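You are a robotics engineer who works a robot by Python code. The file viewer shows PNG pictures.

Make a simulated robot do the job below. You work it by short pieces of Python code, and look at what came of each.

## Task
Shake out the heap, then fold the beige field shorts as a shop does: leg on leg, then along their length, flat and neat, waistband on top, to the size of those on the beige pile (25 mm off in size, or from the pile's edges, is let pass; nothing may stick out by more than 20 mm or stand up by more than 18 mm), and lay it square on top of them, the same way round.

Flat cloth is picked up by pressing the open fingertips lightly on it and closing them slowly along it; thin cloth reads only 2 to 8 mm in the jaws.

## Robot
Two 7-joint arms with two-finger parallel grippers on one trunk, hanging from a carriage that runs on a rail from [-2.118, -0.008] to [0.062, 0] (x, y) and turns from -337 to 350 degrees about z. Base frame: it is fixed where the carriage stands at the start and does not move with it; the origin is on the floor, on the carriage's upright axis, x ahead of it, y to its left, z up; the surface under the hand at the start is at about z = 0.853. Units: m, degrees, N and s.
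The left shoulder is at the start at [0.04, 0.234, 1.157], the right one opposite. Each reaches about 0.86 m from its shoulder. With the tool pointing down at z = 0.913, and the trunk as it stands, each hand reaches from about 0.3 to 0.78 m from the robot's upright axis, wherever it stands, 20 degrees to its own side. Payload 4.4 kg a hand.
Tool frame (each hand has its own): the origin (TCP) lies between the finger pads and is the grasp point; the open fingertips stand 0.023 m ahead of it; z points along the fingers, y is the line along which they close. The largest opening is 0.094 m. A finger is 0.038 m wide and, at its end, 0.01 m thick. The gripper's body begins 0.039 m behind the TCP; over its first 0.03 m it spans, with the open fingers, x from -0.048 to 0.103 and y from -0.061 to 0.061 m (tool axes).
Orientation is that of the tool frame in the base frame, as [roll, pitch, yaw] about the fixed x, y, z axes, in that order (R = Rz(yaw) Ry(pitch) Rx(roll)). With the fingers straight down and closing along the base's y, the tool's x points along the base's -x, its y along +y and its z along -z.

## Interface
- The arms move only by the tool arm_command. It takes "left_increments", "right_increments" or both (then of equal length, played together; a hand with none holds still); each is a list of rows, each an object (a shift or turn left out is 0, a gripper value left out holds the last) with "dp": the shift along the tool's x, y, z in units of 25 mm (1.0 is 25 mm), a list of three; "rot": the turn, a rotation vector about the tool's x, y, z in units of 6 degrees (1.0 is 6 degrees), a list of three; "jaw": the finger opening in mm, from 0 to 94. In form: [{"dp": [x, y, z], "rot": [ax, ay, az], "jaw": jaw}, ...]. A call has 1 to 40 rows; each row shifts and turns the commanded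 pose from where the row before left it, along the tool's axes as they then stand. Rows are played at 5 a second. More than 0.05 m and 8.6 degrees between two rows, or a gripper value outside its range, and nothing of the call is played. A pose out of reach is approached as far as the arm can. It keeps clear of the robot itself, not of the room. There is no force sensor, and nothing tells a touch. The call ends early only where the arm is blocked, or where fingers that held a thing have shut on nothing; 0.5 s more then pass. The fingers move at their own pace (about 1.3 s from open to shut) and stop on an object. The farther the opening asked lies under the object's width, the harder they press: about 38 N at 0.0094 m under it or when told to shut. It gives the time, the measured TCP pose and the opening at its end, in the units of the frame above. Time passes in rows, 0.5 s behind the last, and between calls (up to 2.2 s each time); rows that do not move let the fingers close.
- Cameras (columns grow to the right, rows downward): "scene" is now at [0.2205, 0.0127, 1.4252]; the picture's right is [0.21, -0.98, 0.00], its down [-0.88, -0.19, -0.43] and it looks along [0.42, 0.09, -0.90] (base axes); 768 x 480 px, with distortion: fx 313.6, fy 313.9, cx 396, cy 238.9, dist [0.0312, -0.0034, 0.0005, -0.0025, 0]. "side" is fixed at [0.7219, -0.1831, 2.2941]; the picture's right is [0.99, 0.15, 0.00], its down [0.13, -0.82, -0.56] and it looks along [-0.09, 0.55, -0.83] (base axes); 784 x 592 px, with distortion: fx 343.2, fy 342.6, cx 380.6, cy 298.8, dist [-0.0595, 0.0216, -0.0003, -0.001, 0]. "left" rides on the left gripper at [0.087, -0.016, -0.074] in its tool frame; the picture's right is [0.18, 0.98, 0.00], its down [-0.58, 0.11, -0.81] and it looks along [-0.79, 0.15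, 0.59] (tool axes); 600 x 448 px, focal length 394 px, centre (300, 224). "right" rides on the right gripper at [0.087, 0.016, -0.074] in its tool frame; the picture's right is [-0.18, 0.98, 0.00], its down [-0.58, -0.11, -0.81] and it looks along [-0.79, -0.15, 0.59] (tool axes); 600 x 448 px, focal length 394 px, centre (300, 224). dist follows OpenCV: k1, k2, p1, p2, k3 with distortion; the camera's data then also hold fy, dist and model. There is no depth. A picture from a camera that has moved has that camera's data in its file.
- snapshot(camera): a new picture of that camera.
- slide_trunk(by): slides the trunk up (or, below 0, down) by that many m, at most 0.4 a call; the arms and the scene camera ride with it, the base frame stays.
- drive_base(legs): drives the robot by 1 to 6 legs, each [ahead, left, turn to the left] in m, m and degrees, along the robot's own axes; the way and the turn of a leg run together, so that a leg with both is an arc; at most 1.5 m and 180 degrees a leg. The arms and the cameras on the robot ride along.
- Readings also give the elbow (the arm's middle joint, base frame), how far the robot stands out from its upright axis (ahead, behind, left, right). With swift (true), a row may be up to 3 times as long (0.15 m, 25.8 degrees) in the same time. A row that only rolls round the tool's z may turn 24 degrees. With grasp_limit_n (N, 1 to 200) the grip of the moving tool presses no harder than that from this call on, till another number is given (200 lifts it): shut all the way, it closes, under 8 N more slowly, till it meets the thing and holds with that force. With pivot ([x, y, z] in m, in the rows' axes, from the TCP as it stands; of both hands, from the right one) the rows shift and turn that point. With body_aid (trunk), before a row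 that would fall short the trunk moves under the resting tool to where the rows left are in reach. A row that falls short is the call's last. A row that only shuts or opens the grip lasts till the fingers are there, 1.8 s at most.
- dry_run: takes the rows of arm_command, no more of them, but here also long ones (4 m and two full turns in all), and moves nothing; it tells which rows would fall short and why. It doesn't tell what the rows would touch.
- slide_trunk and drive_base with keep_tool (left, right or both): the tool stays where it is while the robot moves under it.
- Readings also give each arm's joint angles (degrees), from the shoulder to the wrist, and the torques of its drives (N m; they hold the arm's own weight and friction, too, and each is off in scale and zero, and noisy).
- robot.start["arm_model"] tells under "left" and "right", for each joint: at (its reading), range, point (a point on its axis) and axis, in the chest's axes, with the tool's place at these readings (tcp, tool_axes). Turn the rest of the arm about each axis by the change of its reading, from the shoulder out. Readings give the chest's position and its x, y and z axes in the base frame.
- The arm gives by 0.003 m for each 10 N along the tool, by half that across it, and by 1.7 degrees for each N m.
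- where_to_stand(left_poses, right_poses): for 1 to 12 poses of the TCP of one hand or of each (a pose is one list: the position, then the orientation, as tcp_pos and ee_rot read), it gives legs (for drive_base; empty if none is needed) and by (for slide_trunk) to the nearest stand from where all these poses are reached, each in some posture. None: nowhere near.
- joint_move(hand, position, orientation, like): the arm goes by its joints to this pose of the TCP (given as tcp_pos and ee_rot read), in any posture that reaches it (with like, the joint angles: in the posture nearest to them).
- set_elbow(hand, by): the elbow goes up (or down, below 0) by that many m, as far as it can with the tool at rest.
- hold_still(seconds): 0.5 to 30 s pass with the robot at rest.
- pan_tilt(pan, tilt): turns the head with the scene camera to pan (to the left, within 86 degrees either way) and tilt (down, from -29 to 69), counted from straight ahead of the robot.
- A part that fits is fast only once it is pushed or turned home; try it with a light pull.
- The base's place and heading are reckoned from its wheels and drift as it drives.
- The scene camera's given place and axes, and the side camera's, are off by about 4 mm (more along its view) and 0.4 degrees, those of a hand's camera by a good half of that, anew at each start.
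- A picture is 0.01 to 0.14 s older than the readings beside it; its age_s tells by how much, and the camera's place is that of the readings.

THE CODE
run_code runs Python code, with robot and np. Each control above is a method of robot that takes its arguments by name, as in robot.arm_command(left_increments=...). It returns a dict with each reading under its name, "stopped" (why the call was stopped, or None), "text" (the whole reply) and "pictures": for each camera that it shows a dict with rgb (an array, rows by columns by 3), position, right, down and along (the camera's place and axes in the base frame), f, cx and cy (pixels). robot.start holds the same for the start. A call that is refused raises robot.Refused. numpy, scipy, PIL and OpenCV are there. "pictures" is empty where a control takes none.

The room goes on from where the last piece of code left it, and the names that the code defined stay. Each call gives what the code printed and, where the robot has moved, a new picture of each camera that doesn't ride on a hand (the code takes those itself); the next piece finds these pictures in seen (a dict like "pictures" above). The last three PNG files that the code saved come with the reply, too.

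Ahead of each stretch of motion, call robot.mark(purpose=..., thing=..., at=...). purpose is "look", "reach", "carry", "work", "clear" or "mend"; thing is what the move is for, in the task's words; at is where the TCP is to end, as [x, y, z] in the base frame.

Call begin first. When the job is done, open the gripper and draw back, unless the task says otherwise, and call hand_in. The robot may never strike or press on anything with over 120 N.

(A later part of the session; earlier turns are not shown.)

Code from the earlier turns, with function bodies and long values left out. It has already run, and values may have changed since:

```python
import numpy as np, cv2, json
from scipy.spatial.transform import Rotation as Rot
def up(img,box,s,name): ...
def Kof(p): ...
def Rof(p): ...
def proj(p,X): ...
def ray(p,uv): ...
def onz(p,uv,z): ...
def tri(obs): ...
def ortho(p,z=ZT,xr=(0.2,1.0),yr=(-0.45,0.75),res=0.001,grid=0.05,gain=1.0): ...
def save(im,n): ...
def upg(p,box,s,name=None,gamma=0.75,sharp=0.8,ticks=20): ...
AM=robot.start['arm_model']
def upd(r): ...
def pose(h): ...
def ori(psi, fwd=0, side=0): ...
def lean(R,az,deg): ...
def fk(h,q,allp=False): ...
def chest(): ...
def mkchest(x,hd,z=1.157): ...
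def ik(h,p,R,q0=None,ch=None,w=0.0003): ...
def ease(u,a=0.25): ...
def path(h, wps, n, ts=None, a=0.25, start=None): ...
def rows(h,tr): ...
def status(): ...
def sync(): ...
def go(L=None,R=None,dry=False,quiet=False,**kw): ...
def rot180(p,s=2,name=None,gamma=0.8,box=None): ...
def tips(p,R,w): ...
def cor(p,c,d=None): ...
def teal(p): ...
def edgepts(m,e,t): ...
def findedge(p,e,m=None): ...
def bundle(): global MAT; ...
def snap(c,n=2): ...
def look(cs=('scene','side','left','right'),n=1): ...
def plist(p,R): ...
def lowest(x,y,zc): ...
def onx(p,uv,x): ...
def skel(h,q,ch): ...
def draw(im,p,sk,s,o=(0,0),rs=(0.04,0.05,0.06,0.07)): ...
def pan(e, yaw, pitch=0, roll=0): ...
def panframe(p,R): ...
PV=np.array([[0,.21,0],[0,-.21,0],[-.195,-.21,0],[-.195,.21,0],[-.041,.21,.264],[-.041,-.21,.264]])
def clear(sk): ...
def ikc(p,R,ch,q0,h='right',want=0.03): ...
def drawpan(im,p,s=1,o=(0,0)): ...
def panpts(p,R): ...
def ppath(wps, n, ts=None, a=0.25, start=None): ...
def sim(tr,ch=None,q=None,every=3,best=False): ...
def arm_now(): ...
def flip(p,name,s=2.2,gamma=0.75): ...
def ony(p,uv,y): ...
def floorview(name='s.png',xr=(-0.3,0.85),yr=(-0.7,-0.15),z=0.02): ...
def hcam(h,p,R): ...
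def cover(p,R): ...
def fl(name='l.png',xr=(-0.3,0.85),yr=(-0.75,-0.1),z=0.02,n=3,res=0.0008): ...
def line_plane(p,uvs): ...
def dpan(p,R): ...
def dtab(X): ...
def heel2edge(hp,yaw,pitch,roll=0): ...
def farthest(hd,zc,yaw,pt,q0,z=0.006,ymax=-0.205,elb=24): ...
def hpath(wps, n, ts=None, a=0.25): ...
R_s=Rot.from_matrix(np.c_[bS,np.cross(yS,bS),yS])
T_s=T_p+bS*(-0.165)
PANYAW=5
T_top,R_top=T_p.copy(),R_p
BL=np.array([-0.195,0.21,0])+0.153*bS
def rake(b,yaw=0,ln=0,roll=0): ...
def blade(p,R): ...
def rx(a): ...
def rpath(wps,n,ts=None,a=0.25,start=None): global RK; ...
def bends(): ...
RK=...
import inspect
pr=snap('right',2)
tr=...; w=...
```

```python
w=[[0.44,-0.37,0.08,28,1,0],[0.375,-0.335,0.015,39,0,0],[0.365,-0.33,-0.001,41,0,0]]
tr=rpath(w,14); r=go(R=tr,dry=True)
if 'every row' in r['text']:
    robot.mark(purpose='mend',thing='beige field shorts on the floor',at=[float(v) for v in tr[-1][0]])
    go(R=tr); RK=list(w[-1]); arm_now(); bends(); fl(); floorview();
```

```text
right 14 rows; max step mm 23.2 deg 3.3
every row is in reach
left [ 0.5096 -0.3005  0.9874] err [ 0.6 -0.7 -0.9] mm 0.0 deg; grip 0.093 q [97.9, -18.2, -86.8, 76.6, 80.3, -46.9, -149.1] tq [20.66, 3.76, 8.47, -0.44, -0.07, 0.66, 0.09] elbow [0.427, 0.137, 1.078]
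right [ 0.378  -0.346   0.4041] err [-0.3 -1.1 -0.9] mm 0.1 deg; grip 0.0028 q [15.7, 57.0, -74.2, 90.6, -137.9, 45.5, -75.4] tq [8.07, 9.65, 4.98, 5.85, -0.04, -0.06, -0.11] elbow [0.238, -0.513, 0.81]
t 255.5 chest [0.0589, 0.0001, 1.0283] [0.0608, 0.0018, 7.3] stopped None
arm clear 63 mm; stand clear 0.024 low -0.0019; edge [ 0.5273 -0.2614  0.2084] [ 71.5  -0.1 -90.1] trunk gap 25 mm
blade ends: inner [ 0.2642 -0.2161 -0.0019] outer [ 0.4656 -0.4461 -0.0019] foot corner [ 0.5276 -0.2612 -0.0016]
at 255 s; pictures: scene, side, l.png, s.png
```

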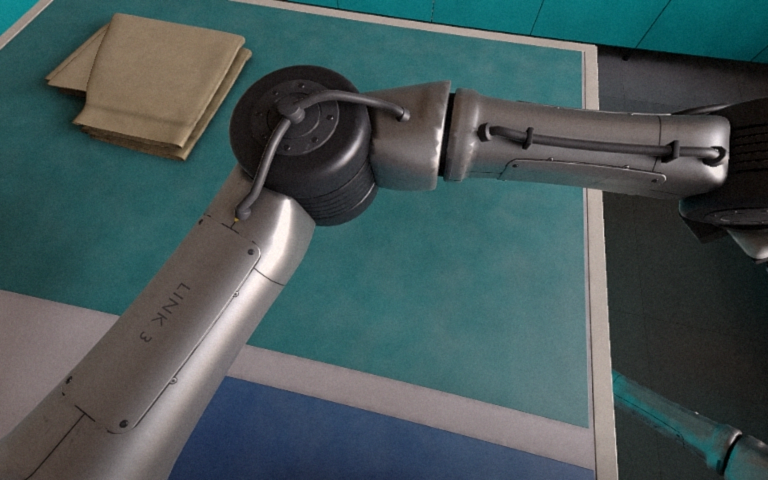

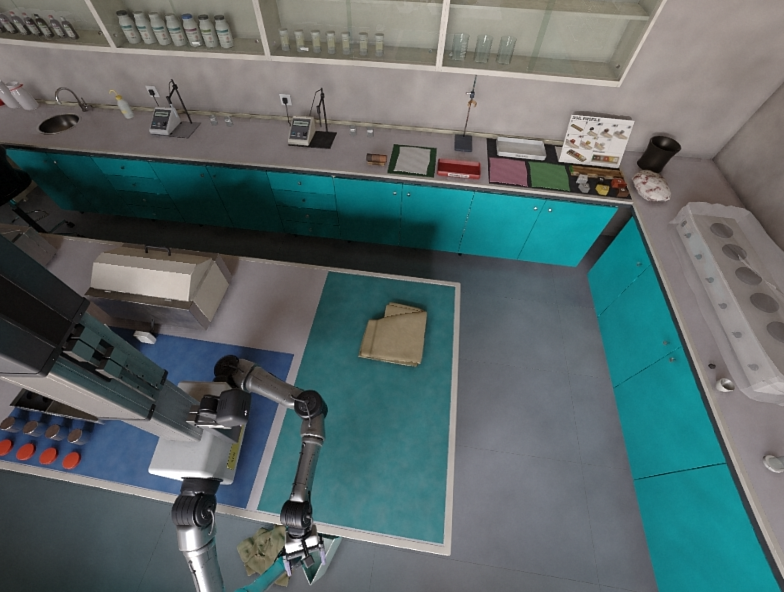

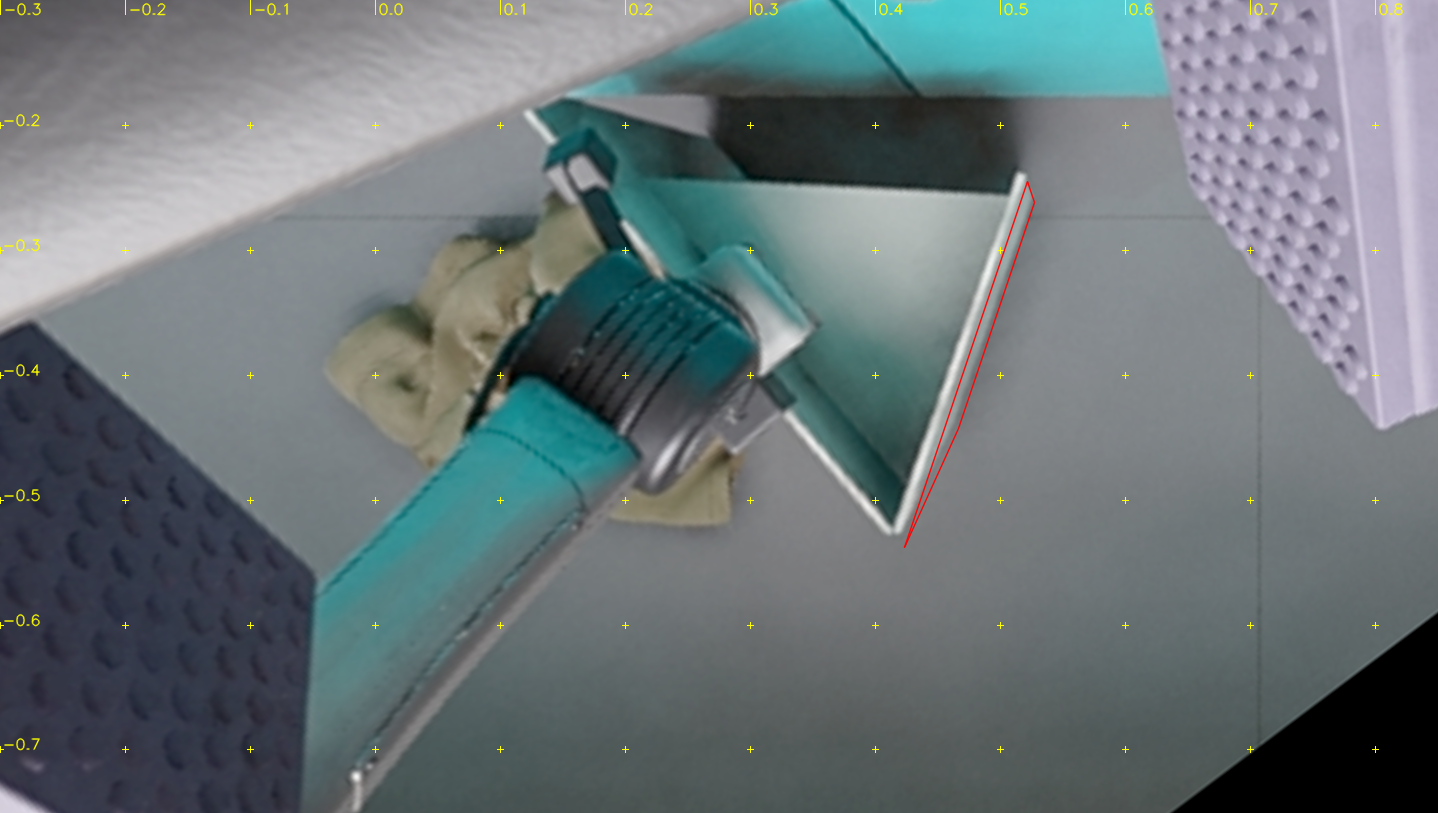

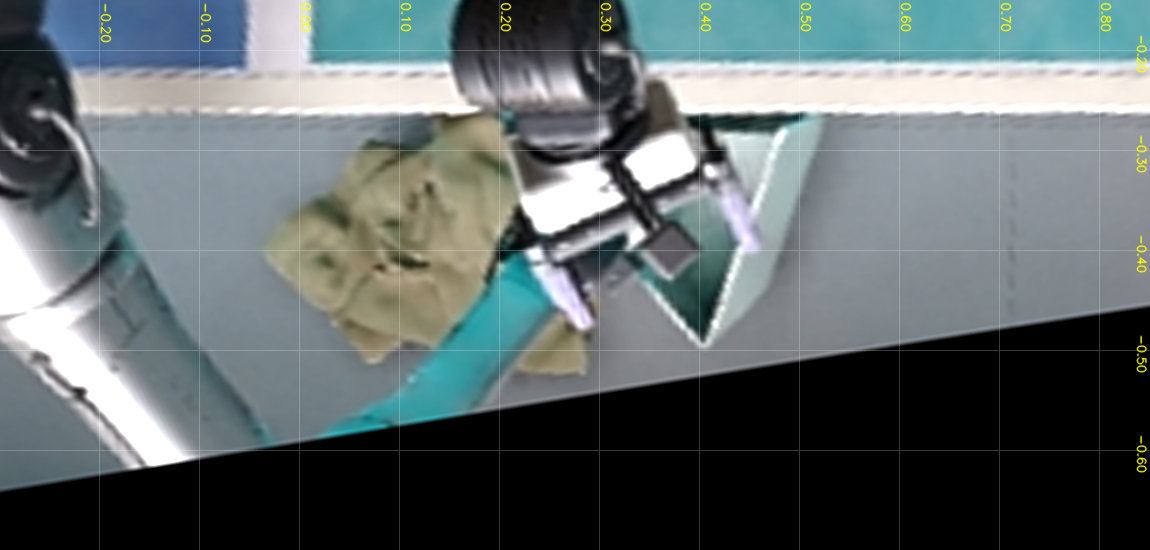

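```python
w=[[0.29,-0.333,-0.0015,42,0,0],[0.255,-0.39,-0.0015,46,0,0]]
tr=rpath(w,12); q=sim(tr,every=4); r=go(R=tr,dry=True)
if 'every row' in r['text']:
    robot.mark(purpose='mend',thing='beige field shorts on the floor',at=[float(v) for v in tr[-1][0]])
    go(R=tr); RK=list(w[-1]); arm_now(); bends(); fl(); floorview();
```

```text
0 [  16   57  -74   91 -138   46  -75] err 0 0.0 arm clear 62 stand clear 0.024 low -0.001 elbow [ 0.24 -0.51  0.81]
4 [  10   60  -76   97 -147   44  -67] err 0 0.0 arm clear 63 stand clear 0.026 low -0.001 elbow [ 0.22 -0.53  0.82]
8 [   7   64  -78   98 -152   39  -65] err 0 0.0 arm clear 82 stand clear 0.061 low -0.002 elbow [ 0.2  -0.54  0.84]
11 [   6   66  -79   97 -151   35  -67] err 0 0.0 arm clear 86 stand clear 0.057 low -0.002 elbow [ 0.2  -0.55  0.85]
right 12 rows; max step mm 17.2 deg 1.0
every row is in reach
left [ 0.51   -0.2996  0.9873] err [ 1.   0.2 -1. ] mm 0.1 deg; grip 0.093 q [97.9, -18.2, -86.8, 76.6, 80.3, -46.8, -149.1] tq [20.21, 2.77, 8.75, -0.2, -0.02, 0.53, 0.06] elbow [0.427, 0.137, 1.078]
right [ 0.27   -0.4018  0.4047] err [0.4 1.9 0.2] mm 2.4 deg; grip 0.0029 q [2.6, 66.2, -75.3, 96.4, -152.1, 32.3, -68.1] tq [3.19, 14.26, 2.29, 1.29, 0.02, 1.34, -0.2] elbow [0.188, -0.552, 0.85]
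t 258.3 chest [0.0593, 0.0009, 1.0283] [0.0608, 0.0018, 7.3] stopped None
arm clear 85 mm; stand clear 0.048 low -0.0019; edge [ 0.4159 -0.2983  0.2157] [ 76.4  -2.3 -90.9] trunk gap 25 mm
blade ends: inner [ 1.549e-01 -2.685e-01  2.000e-04] outer [ 0.3751 -0.4804 -0.0019] foot corner [ 0.421  -0.291   0.0059]
at 258 s; pictures: scene, side, l.png, s.png
```

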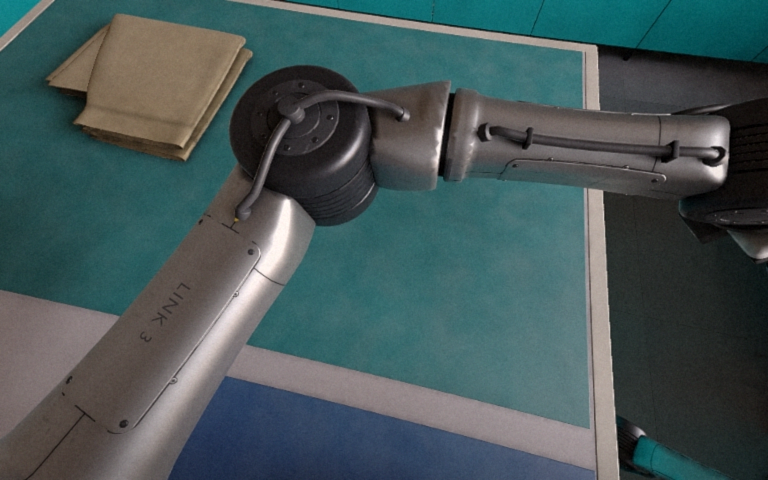

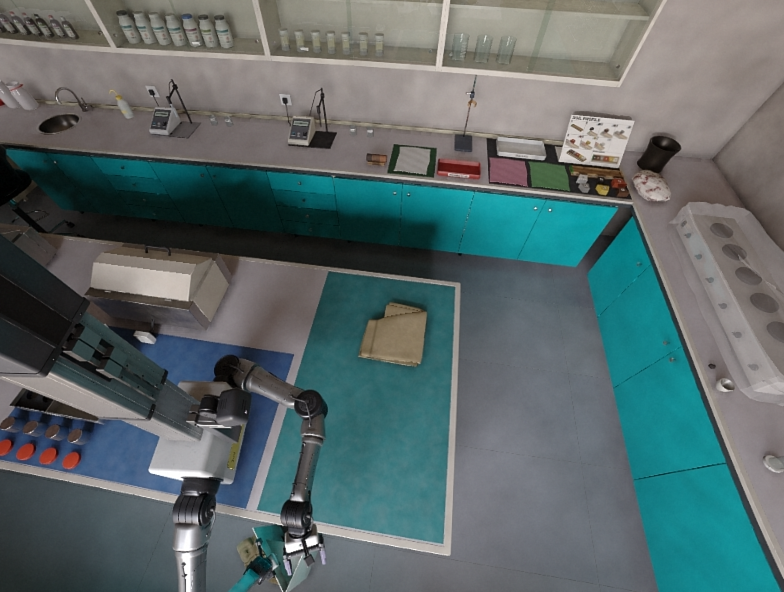

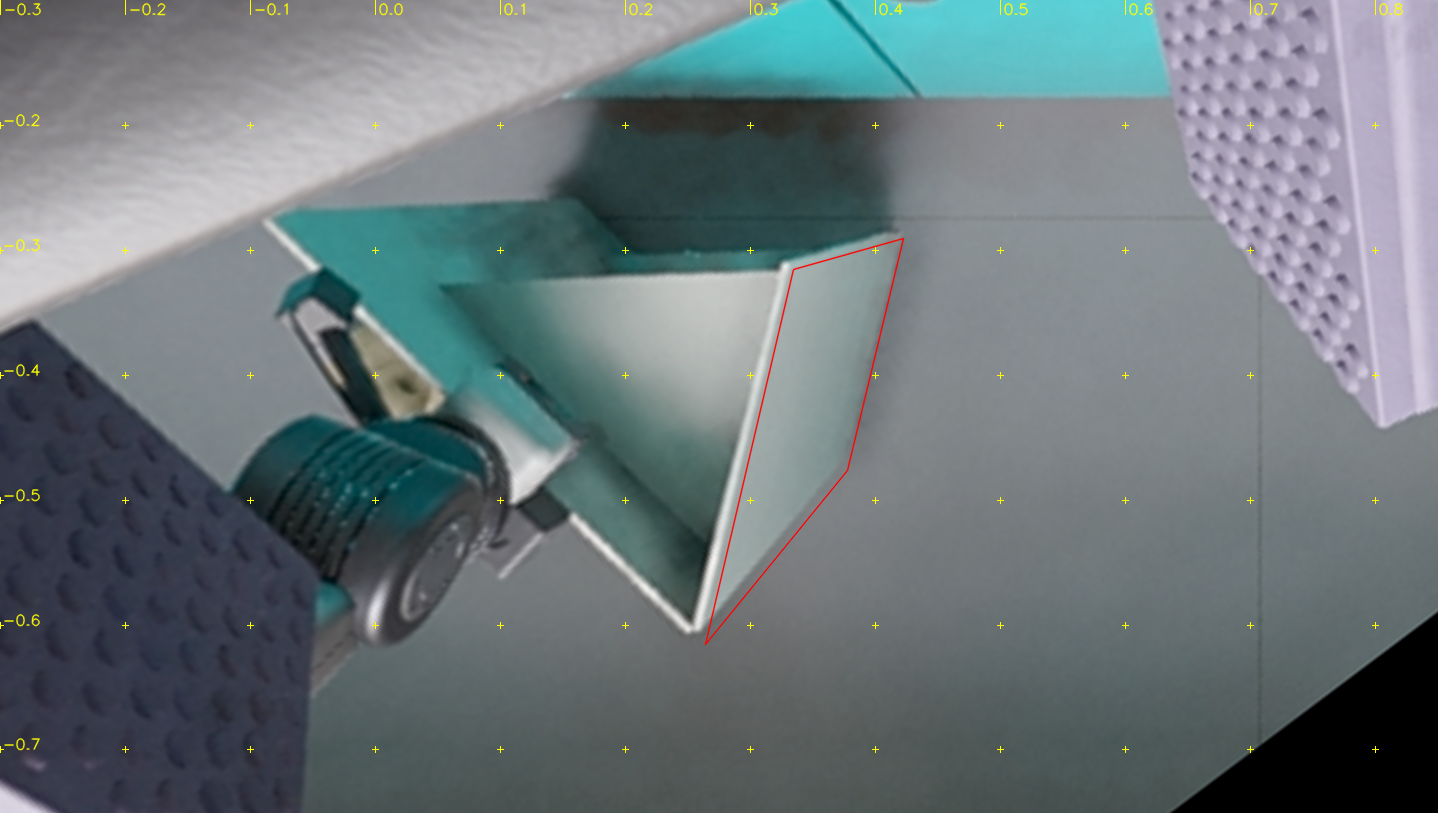

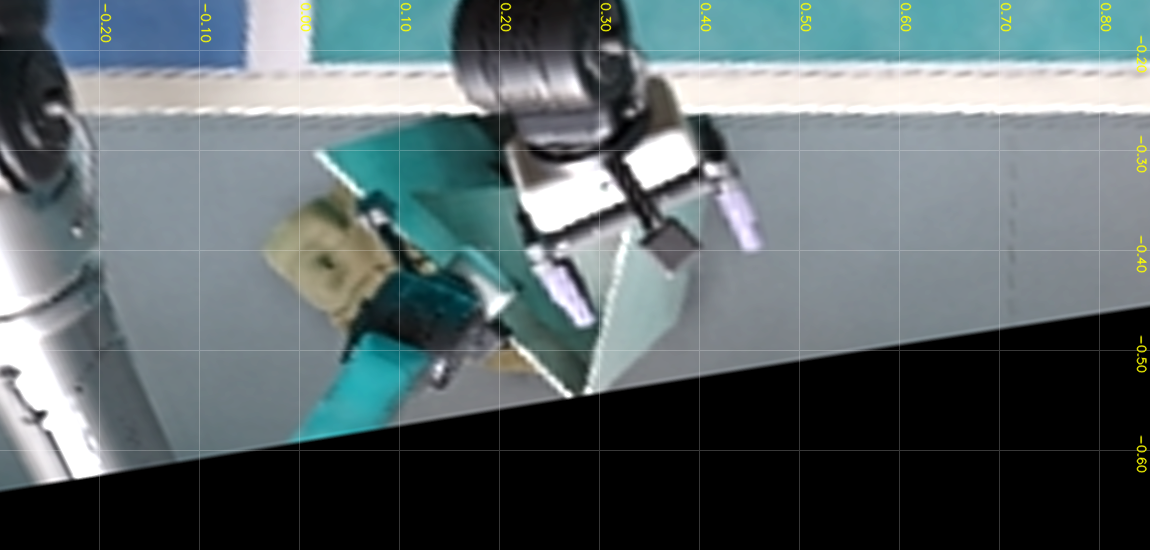

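```python
w=[[0.285,-0.365,0.012,43,0,0],[0.40,-0.39,0.08,28,2,0],[0.54,-0.44,0.18,10,5,0]]
tr=rpath(w,14); q=sim(tr,every=4); r=go(R=tr,dry=True)
if 'every row' in r['text']:
    robot.mark(purpose='mend',thing='beige field shorts on the floor',at=[float(v) for v in tr[-1][0]])
    go(R=tr); RK=list(w[-1]); arm_now(); pl=fl(); ps=floorview();
```

```text
0 [   7   66  -80   97 -151   35  -67] err 0 0.0 arm clear 85 stand clear 0.052 low -0.000 elbow [ 0.2  -0.55  0.85]
4 [  13   68  -74  100 -138   42  -69] err 0 0.0 arm clear 89 stand clear 0.059 low 0.044 elbow [ 0.22 -0.55  0.87]
8 [  19   73  -66   99 -120   47  -71] err 0 0.0 arm clear 97 stand clear 0.073 low 0.117 elbow [ 0.23 -0.57  0.91]
12 [  24   75  -59   95 -111   53  -71] err 0 0.0 arm clear 101 stand clear 0.067 low 0.177 elbow [ 0.24 -0.57  0.92]
13 [  24   75  -59   95 -111   54  -71] err 0 0.0 arm clear 101 stand clear 0.068 low 0.180 elbow [ 0.24 -0.57  0.92]
right 14 rows; max step mm 32.2 deg 4.1
every row is in reach
left [ 0.5094 -0.3001  0.9874] err [ 0.4 -0.3 -0.9] mm 0.1 deg; grip 0.093 q [97.9, -18.2, -86.7, 76.6, 80.3, -46.9, -149.1] tq [20.5, 3.51, 9.08, -0.21, -0.11, 0.61, 0.05] elbow [0.427, 0.137, 1.078]
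right [ 0.5087 -0.4658  0.5831] err [-0.2  0.  -1.4] mm 0.3 deg; grip 0.0028 q [25.4, 75.2, -60.4, 94.7, -111.3, 53.5, -70.5] tq [10.77, 13.47, 8.31, 3.43, -0.1, 0.06, -0.18] elbow [0.242, -0.57, 0.925]
t 261.6 chest [0.0587, 0.0003, 1.0282] [0.0608, 0.0018, 7.3] stopped None
arm clear 101 mm; stand clear 0.068 low 0.1777; edge [ 0.6966 -0.4679  0.403 ] [ 40.7  -4.2 -92.8] trunk gap 25 mm
at 262 s; pictures: scene, side, l.png, s.png
```

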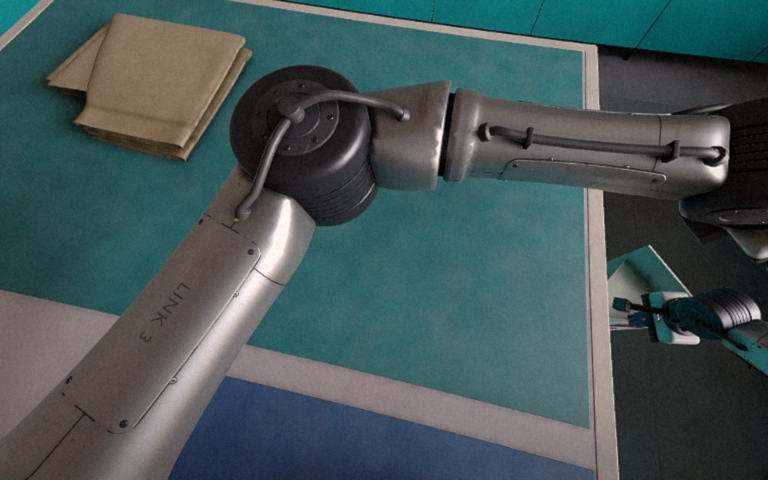

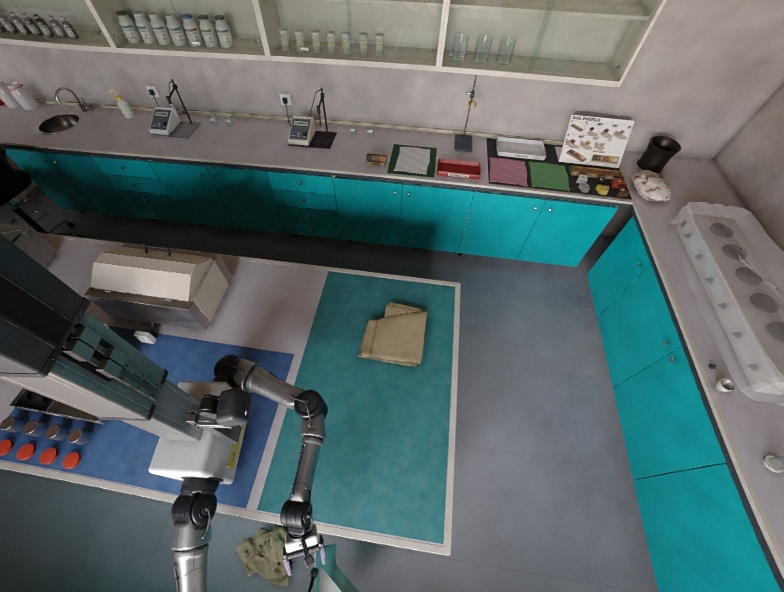

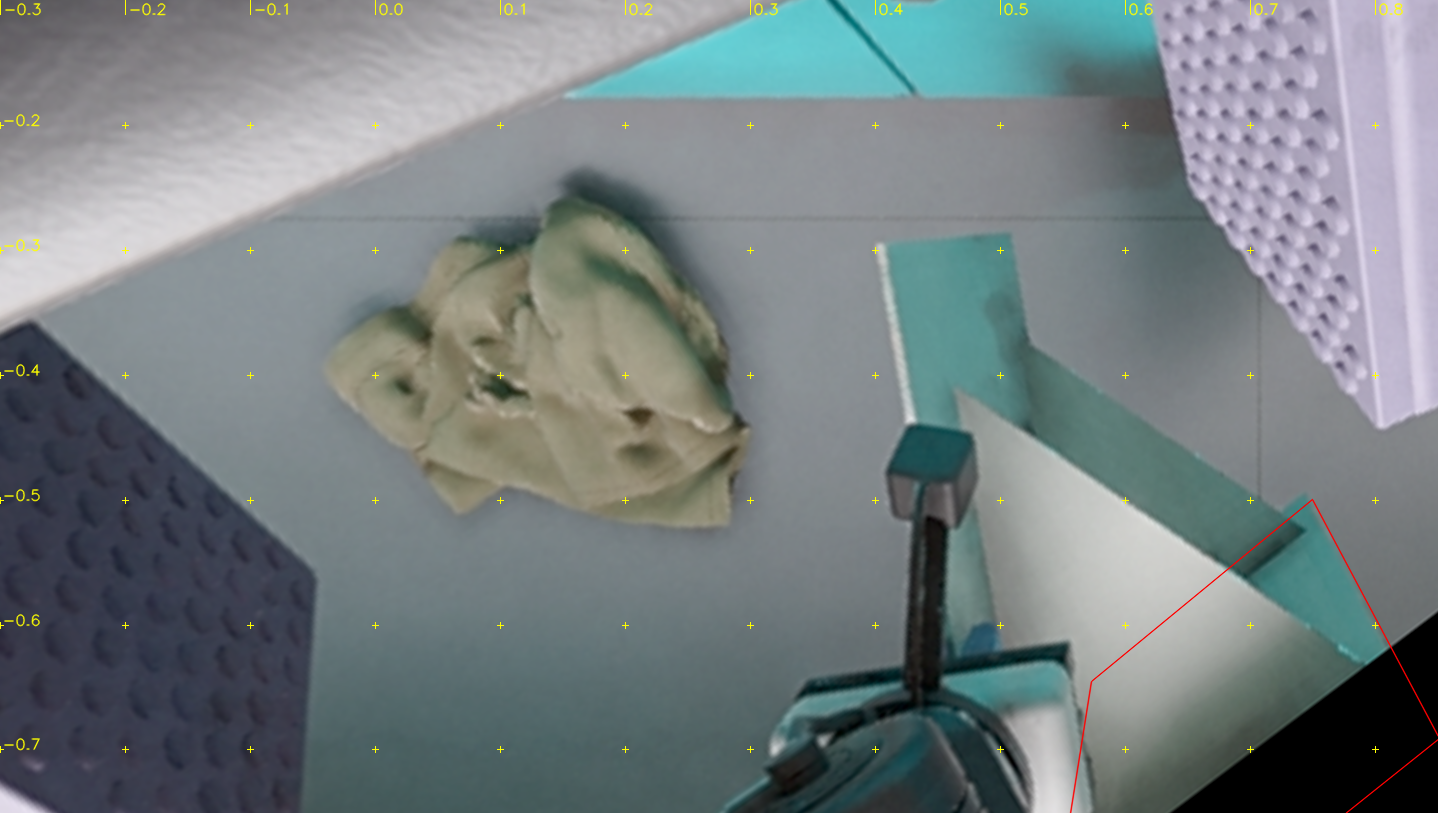

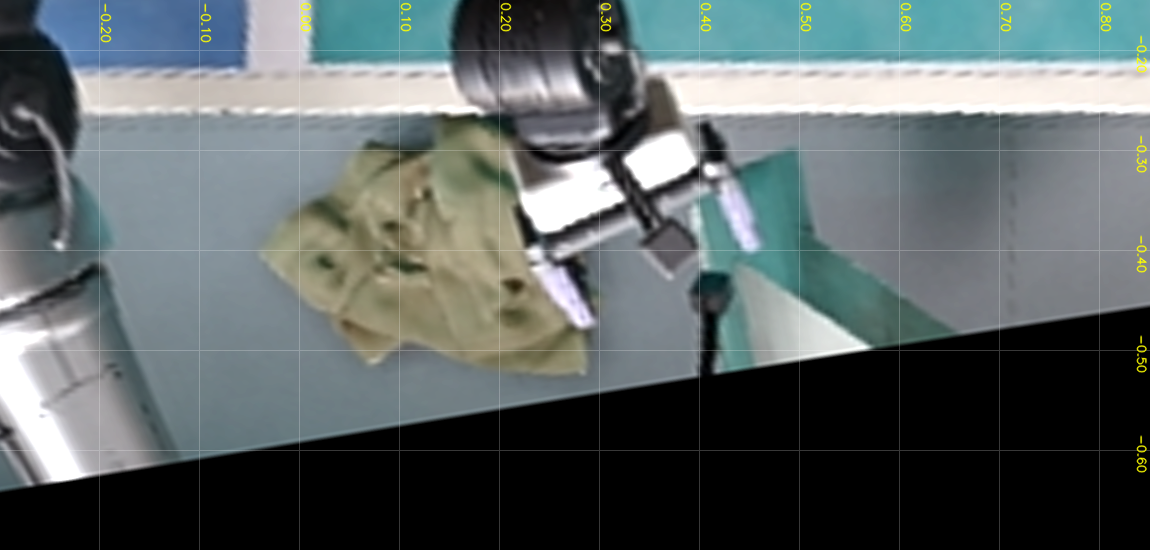

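```python
w=[[0.42,-0.375,0.08,28,1,0],[0.345,-0.335,0.012,41,0,0],[0.325,-0.331,-0.001,44,0,0],[0.268,-0.338,-0.0015,46,0,0],[0.24,-0.35,-0.0015,55,0,0],[0.2215,-0.388,-0.0015,70,0,0]]
tr=rpath(w,30,ts=[6,11,13,18,22,29],a=0.15); q=sim(tr,every=2); r=go(R=tr,dry=True)
```

```text
0 [  25   75  -60   95 -111   53  -71] err 0 0.0 arm clear 101 stand clear 0.067 low 0.178 elbow [ 0.24 -0.57  0.92]
2 [  24   74  -62   96 -113   53  -71] err 0 0.0 arm clear 100 stand clear 0.061 low 0.159 elbow [ 0.24 -0.57  0.92]
4 [  21   72  -64   97 -118   51  -72] err 0 0.0 arm clear 96 stand clear 0.067 low 0.125 elbow [ 0.24 -0.56  0.9 ]
6 [  19   68  -67   98 -125   50  -72] err 0 0.0 arm clear 91 stand clear 0.053 low 0.089 elbow [ 0.24 -0.55  0.88]
8 [  16   65  -69   97 -132   48  -72] err 0 0.0 arm clear 85 stand clear 0.039 low 0.054 elbow [ 0.23 -0.54  0.85]
10 [  14   61  -71   96 -138   47  -73] err 0 0.0 arm clear 73 stand clear 0.030 low 0.023 elbow [ 0.23 -0.53  0.83]
12 [  12   59  -73   95 -142   46  -73] err 0 0.0 arm clear 63 stand clear 0.029 low 0.002 elbow [ 0.22 -0.52  0.82]
14 [   9   60  -74   96 -146   45  -71] err 0 0.0 arm clear 63 stand clear 0.032 low -0.001 elbow [ 0.21 -0.53  0.82]
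16 [   7   61  -76   99 -151   43  -68] err 0 0.0 arm clear 66 stand clear 0.037 low -0.001 elbow [ 0.2  -0.53  0.82]
18 [   5   62  -77  100 -154   42  -66] err 0 0.0 arm clear 71 stand clear 0.010 low -0.002 elbow [ 0.2  -0.54  0.83]
20 [   3   63  -76  100 -156   41  -71] err 0 0.0 arm clear 76 stand clear 0.029 low -0.002 elbow [ 0.19 -0.54  0.83]
22 [   2   63  -75  100 -157   40  -75] err 0 0.0 arm clear 81 stand clear 0.050 low -0.002 elbow [ 0.18 -0.54  0.83]
24 [   1   64  -75  100 -158   39  -80] err 0 0.0 arm clear 83 stand clear 0.050 low -0.002 elbow [ 0.18 -0.55  0.84]
26 [   1   65  -76   99 -158   37  -84] err 0 0.0 arm clear 84 stand clear 0.054 low -0.002 elbow [ 0.18 -0.55  0.84]
28 [   1   66  -77   99 -158   36  -86] err 0 0.0 arm clear 85 stand clear 0.056 low -0.002 elbow [ 0.18 -0.55  0.85]
29 [   1   66  -77   99 -158   36  -86] err 0 0.0 arm clear 85 stand clear 0.057 low -0.002 elbow [ 0.18 -0.55  0.85]
right 30 rows; max step mm 27.8 deg 3.4
every row is in reach
at 262 s; pictures: scene, side
```

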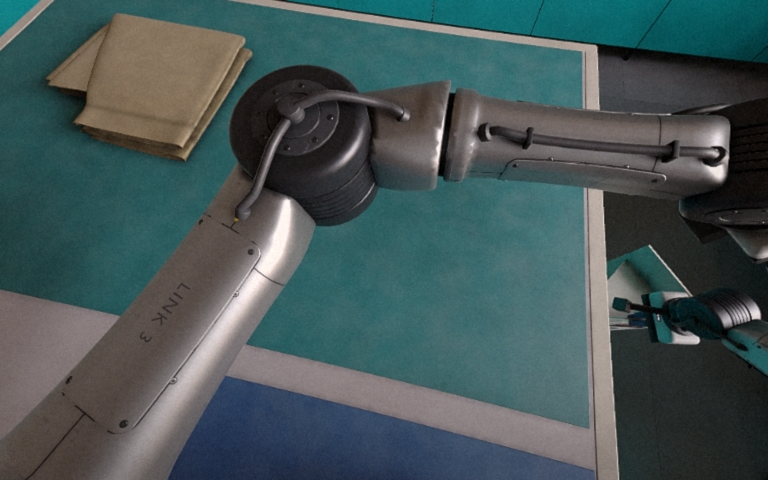

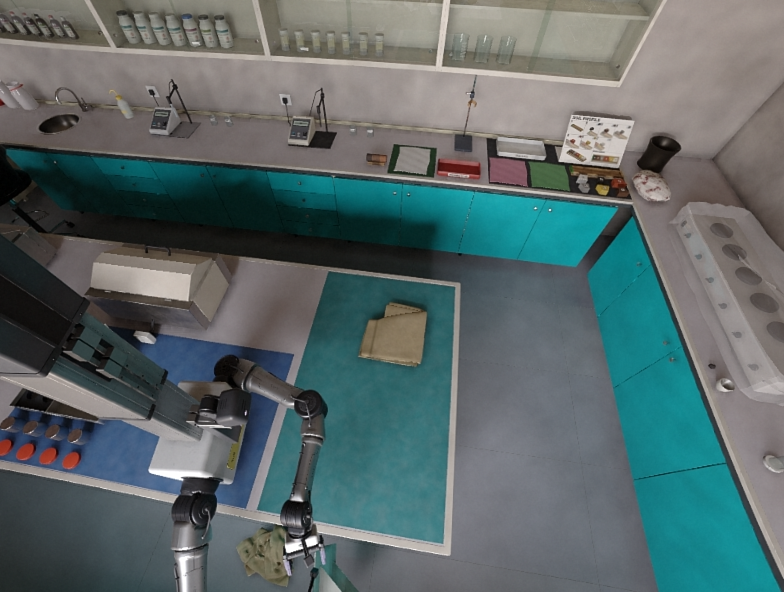

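```python
w=[[0.42,-0.375,0.08,28,1,0],[0.35,-0.335,0.012,41,0,0],[0.33,-0.331,-0.001,44,0,0],[0.272,-0.34,-0.001,46,0,0],[0.247,-0.353,-0.001,55,0,0],[0.232,-0.392,-0.001,70,0,0]]
tr=rpath(w,30,ts=[6,11,13,18,22,29],a=0.15)
robot.mark(purpose='mend',thing='beige field shorts on the floor',at=[float(v) for v in tr[-1][0]])
go(R=tr); RK=list(w[-1]); arm_now(); bends(); pl=fl(); ps=floorview();
```

```text
left [ 0.5101 -0.2996  0.9873] err [ 1.1  0.2 -1. ] mm 0.1 deg; grip 0.093 q [97.9, -18.2, -86.8, 76.6, 80.3, -46.8, -149.1] tq [20.48, 3.36, 8.54, -0.22, -0.07, 0.6, 0.01] elbow [0.427, 0.137, 1.078]
right [ 0.2521 -0.3978  0.4046] err [ 1.2  0.8 -0.4] mm 1.7 deg; grip 0.0028 q [6.1, 66.6, -82.4, 97.7, -155.9, 32.2, -85.7] tq [3.41, 14.11, 2.82, 2.06, -0.35, 1.08, -0.19] elbow [0.196, -0.552, 0.853]
t 268.0 chest [0.0593, 0.0009, 1.0284] [0.0608, 0.0018, 7.3] stopped None
arm clear 86 mm; stand clear 0.052 low -0.0019; edge [ 0.3431 -0.2464  0.2135] [100.3  -1.6 -90.6] trunk gap 25 mm
blade ends: inner [ 0.0918 -0.3274 -0.0004] outer [ 0.379  -0.4319 -0.0019] foot corner [ 0.3442 -0.2401  0.0036]
at 268 s; pictures: scene, side, l.png, s.png
```

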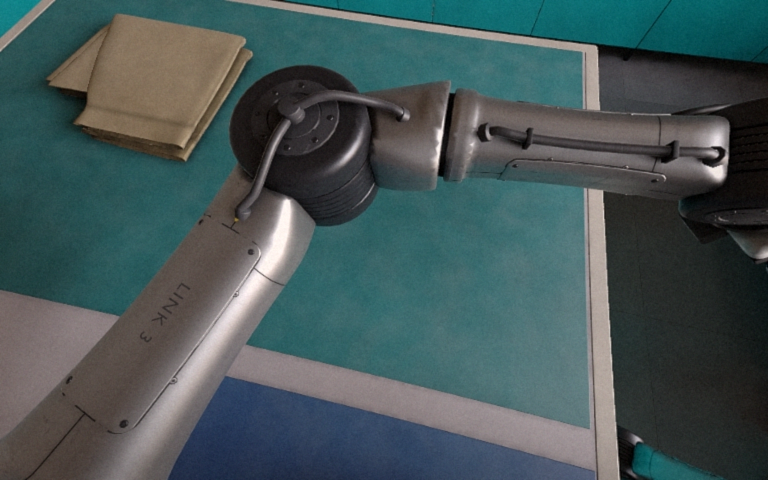

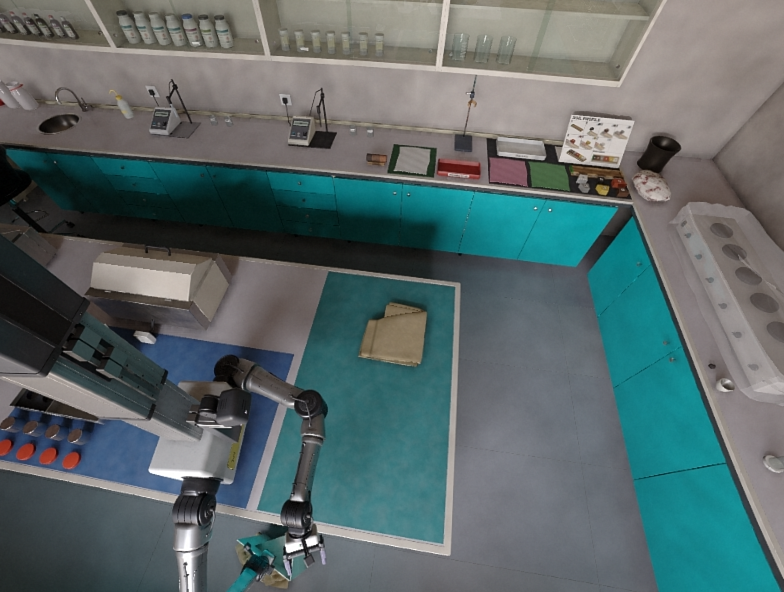

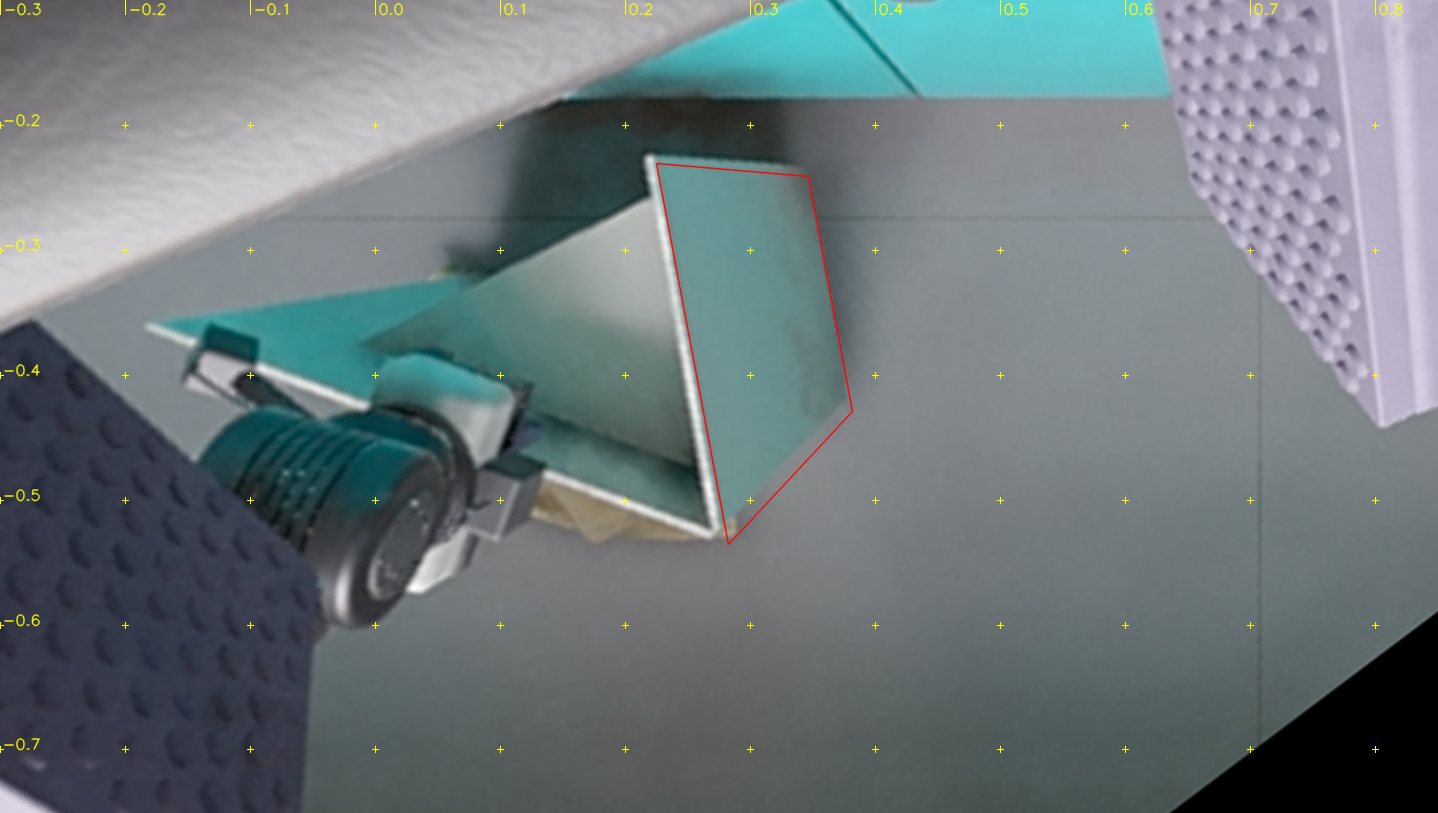

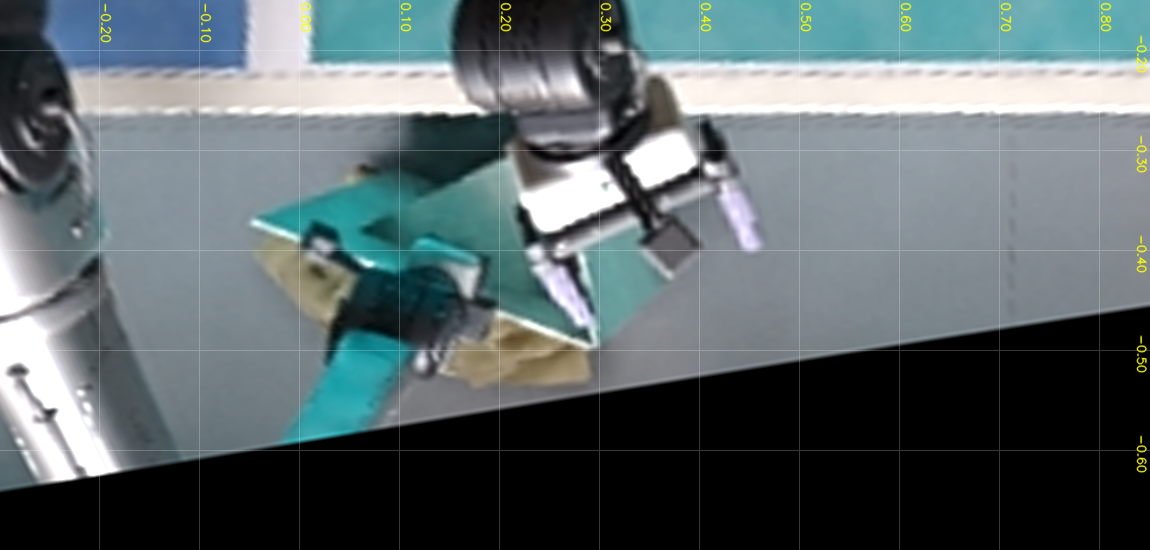

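```python
w=[[0.255,-0.375,0.02,66,0,0],[0.39,-0.385,0.10,38,1,0],[0.54,-0.44,0.20,10,5,0]]
tr=rpath(w,15); q=sim(tr,every=4); r=go(R=tr,dry=True)
if 'every row' in r['text']:
    robot.mark(purpose='mend',thing='beige field shorts on the floor',at=[float(v) for v in tr[-1][0]])
    go(R=tr); RK=list(w[-1]); arm_now(); pl=fl(); ps=floorview();
```

```text
0 [   7   67  -83   99 -156   35  -85] err 0 0.0 arm clear 86 stand clear 0.059 low 0.002 elbow [ 0.2  -0.55  0.85]
4 [  13   71  -77  105 -141   42  -82] err 0 0.0 arm clear 93 stand clear 0.081 low 0.056 elbow [ 0.22 -0.56  0.88]
8 [  21   74  -68  103 -122   49  -76] err 0 0.0 arm clear 98 stand clear 0.069 low 0.124 elbow [ 0.23 -0.57  0.91]
12 [  26   77  -62   98 -111   54  -71] err 0 0.0 arm clear 103 stand clear 0.063 low 0.190 elbow [ 0.24 -0.57  0.94]
14 [  27   77  -61   97 -110   55  -70] err 0 0.0 arm clear 103 stand clear 0.068 low 0.200 elbow [ 0.24 -0.57  0.94]
right 15 rows; max step mm 32.0 deg 6.4
every row is in reach
left [ 0.5095 -0.3002  0.9874] err [ 0.5 -0.4 -0.9] mm 0.1 deg; grip 0.093 q [97.9, -18.2, -86.8, 76.6, 80.3, -46.8, -149.1] tq [20.09, 3.49, 8.6, -0.32, -0.07, 0.59, 0.11] elbow [0.427, 0.137, 1.078]
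right [ 0.5087 -0.4659  0.6031] err [-0.2 -0.1 -1.4] mm 0.2 deg; grip 0.0028 q [28.0, 77.5, -62.1, 97.2, -109.5, 54.2, -69.9] tq [10.21, 13.73, 8.09, 3.12, -0.11, -0.01, -0.22] elbow [0.24, -0.575, 0.94]
t 271.4 chest [0.0587, 0.0003, 1.0284] [0.0608, 0.0018, 7.3] stopped None
arm clear 103 mm; stand clear 0.068 low 0.1985; edge [ 0.6966 -0.4674  0.4231] [ 40.5  -4.5 -92.6] trunk gap 25 mm
at 271 s; pictures: scene, side, l.png, s.png
```

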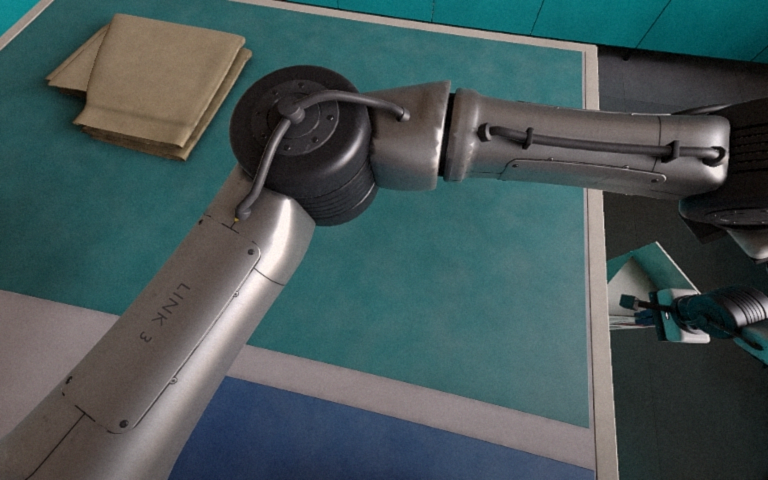

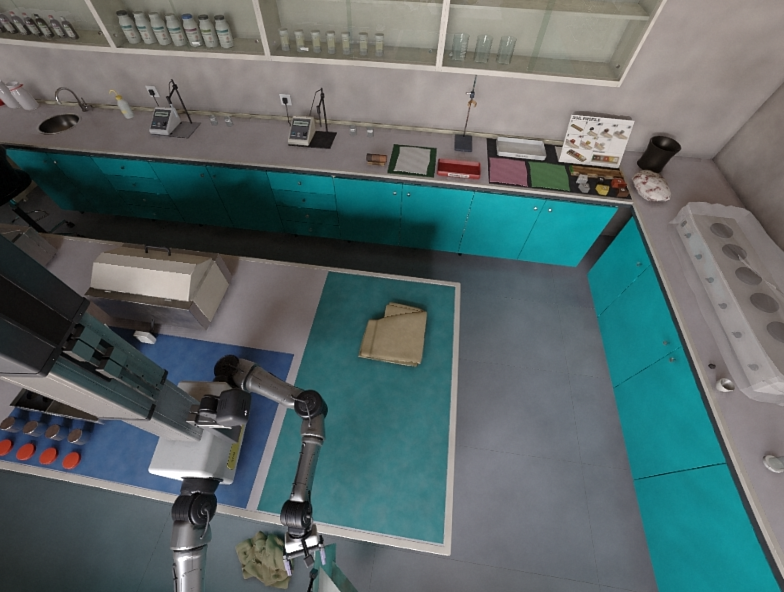

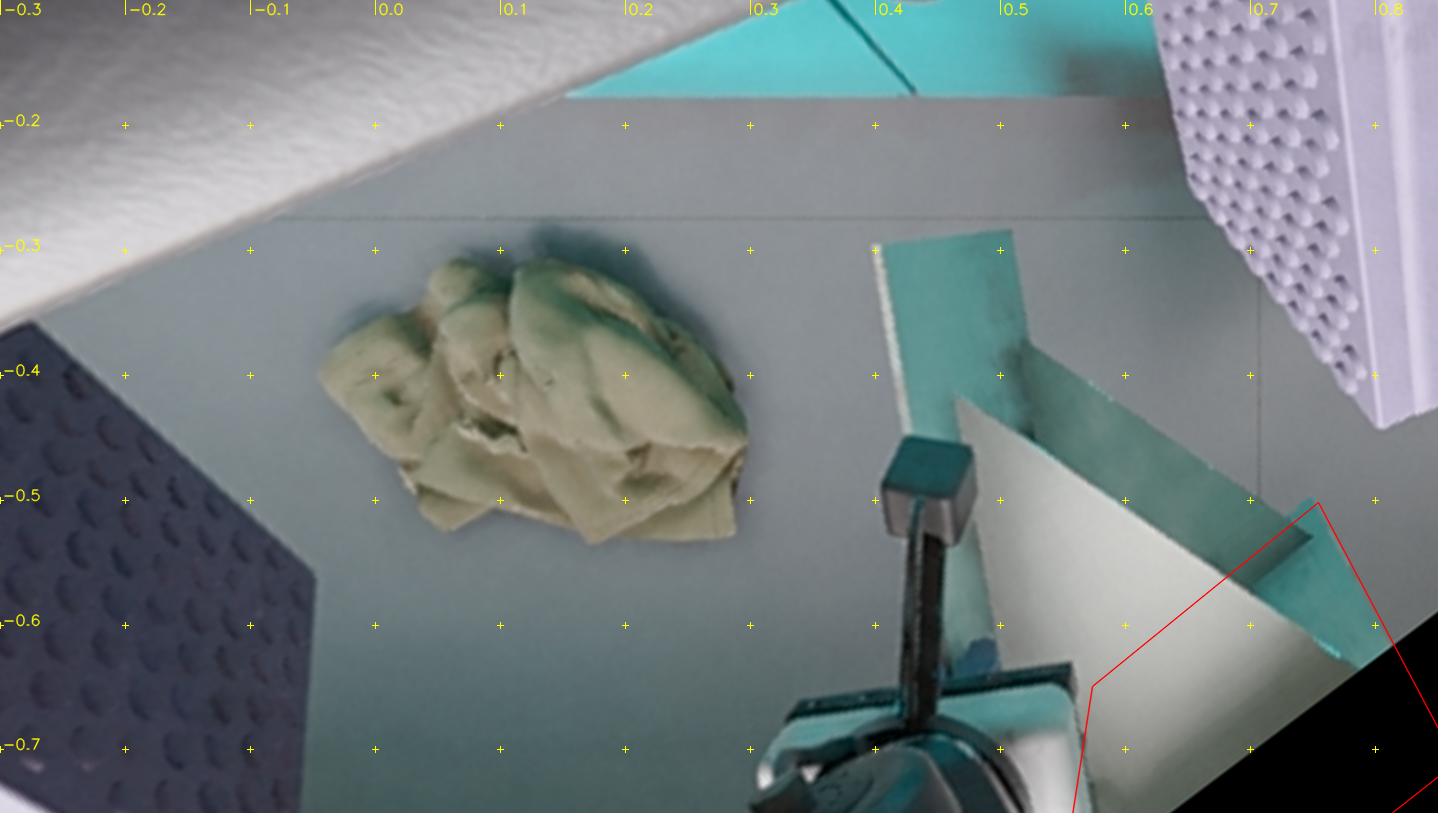

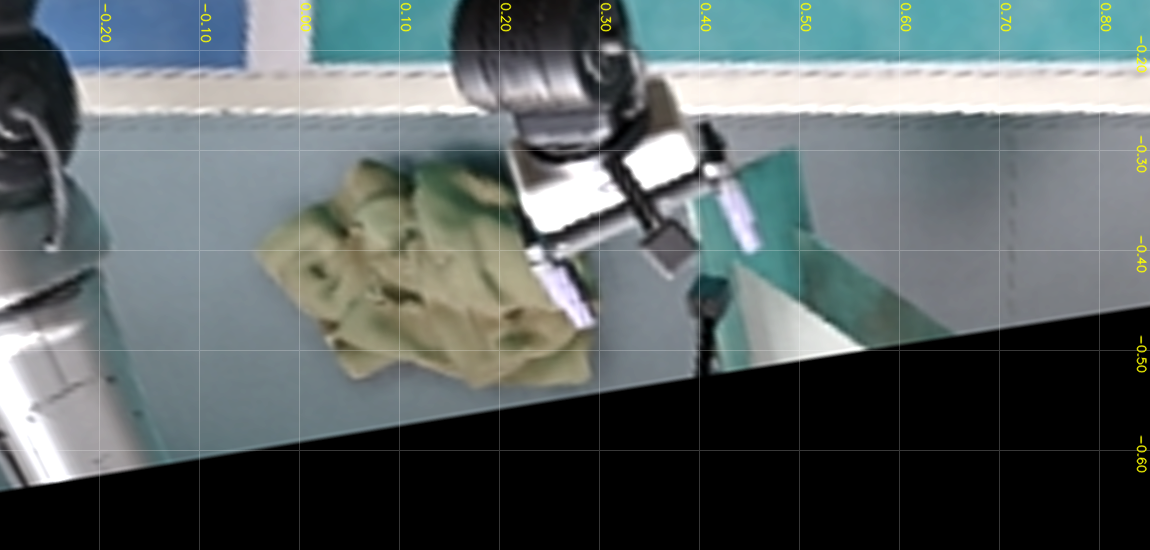

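```python
print(np.array(AM['right']['range']))
FLIP=Rot.from_euler('z',180,degrees=True)
def panpose(w,g):
    Q=Rot.from_euler('ZYX',w[3:6],degrees=True); return np.array(w[:3],float)+Q.apply(T_top),Q*R_top*(FLIP if g else Rot.identity())
chL=mkchest(0.06,7.3,1.028)
rng=np.random.default_rng(0)
for g in (0,1):
    for e in [(0.33,-0.42,0,180,3,0),(0.15,-0.42,0,180,3,0),(-0.03,-0.42,0,180,3,0),(0.1,-0.44,0.1,180,-35,0)]:
        p,R=panpose(e,g); sols=[]
        for q0 in ([10,55,-70,60,40,-40,0],[10,55,-70,60,-130,40,0],[10,55,-70,60,130,-40,100],[10,55,-70,60,-50,40,-100],[10,55,-70,60,130,40,100],[10,55,-70,60,-130,-40,-100]):
            q,e1,e2,c=ikc(p,R,chL,q0)
            if e1<0.002 and e2<0.5 and not any(np.abs(q-s)[4:].max()<40 for s in sols): sols.append(q); print(g,e,np.round(q).astype(int),'clear %.0f'%(c*1000))
```

```text
[[ -66.  170.]
 [ -23.  147.]
 [-147.  147.]
 [   2.  144.]
 [-164.  164.]
 [-115.  115.]
 [-172.  172.]]
0 (0.33, -0.42, 0, 180, 3, 0) [ -2  34 -53  41  84  13  73] clear 29
0 (0.33, -0.42, 0, 180, 3, 0) [  -4   32  -43   41 -109   -9 -104] clear 27
0 (0.15, -0.42, 0, 180, 3, 0) [-19  35 -55  49  83  28  74] clear 36
0 (0.15, -0.42, 0, 180, 3, 0) [ -27   27  -23   49 -138  -17  -91] clear 29
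0 (0.15, -0.42, 0, 180, 3, 0) [  -8   39  -84   49  -76  -39 -105] clear 37
0 (-0.03, -0.42, 0, 180, 3, 0) [-24  24 -74  24  80  51  94] clear 14
0 (-0.03, -0.42, 0, 180, 3, 0) [ -25   24  -68   24 -106  -50  -85] clear 14
0 (0.1, -0.44, 0.1, 180, -35, 0) [-14  33 -18  59  41 -45  92] clear 33
0 (0.1, -0.44, 0.1, 180, -35, 0) [  12   48  -87   59 -119   21  -55] clear 54
1 (0.33, -0.42, 0, 180, 3, 0) [ -1  34 -55  41 -95 -13  72] clear 29
1 (0.33, -0.42, 0, 180, 3, 0) [ -9  25 -19  41 161  -5 145] clear 15
1 (0.33, -0.42, 0, 180, 3, 0) [  -5   31  -41   41   69    9 -102] clear 26
1 (0.15, -0.42, 0, 180, 3, 0) [ -22   33  -45   49 -106  -25   75] clear 35
1 (0.15, -0.42, 0, 180, 3, 0) [-29  17   1  49 161 -15 129] clear 9
1 (0.15, -0.42, 0, 180, 3, 0) [ -21   34  -47   49   76   26 -105] clear 35
1 (-0.03, -0.42, 0, 180, 3, 0) [ -24   24  -74   24 -100  -51   94] clear 14
1 (-0.03, -0.42, 0, 180, 3, 0) [-32  11  13  24 161 -42 115] clear -4
1 (-0.03, -0.42, 0, 180, 3, 0) [-24  24 -74  24  79  51 -86] clear 14
1 (0.1, -0.44, 0.1, 180, -35, 0) [ 13  48 -90  59  62 -20 -53] clear 54
1 (0.1, -0.44, 0.1, 180, -35, 0) [  -8   42  -43   59 -129   36  105] clear 45
1 (0.1, -0.44, 0.1, 180, -35, 0) [  35   42 -138   59 -150    4 -169] clear 51
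at 271 s; pictures: none, as the robot has not moved
```

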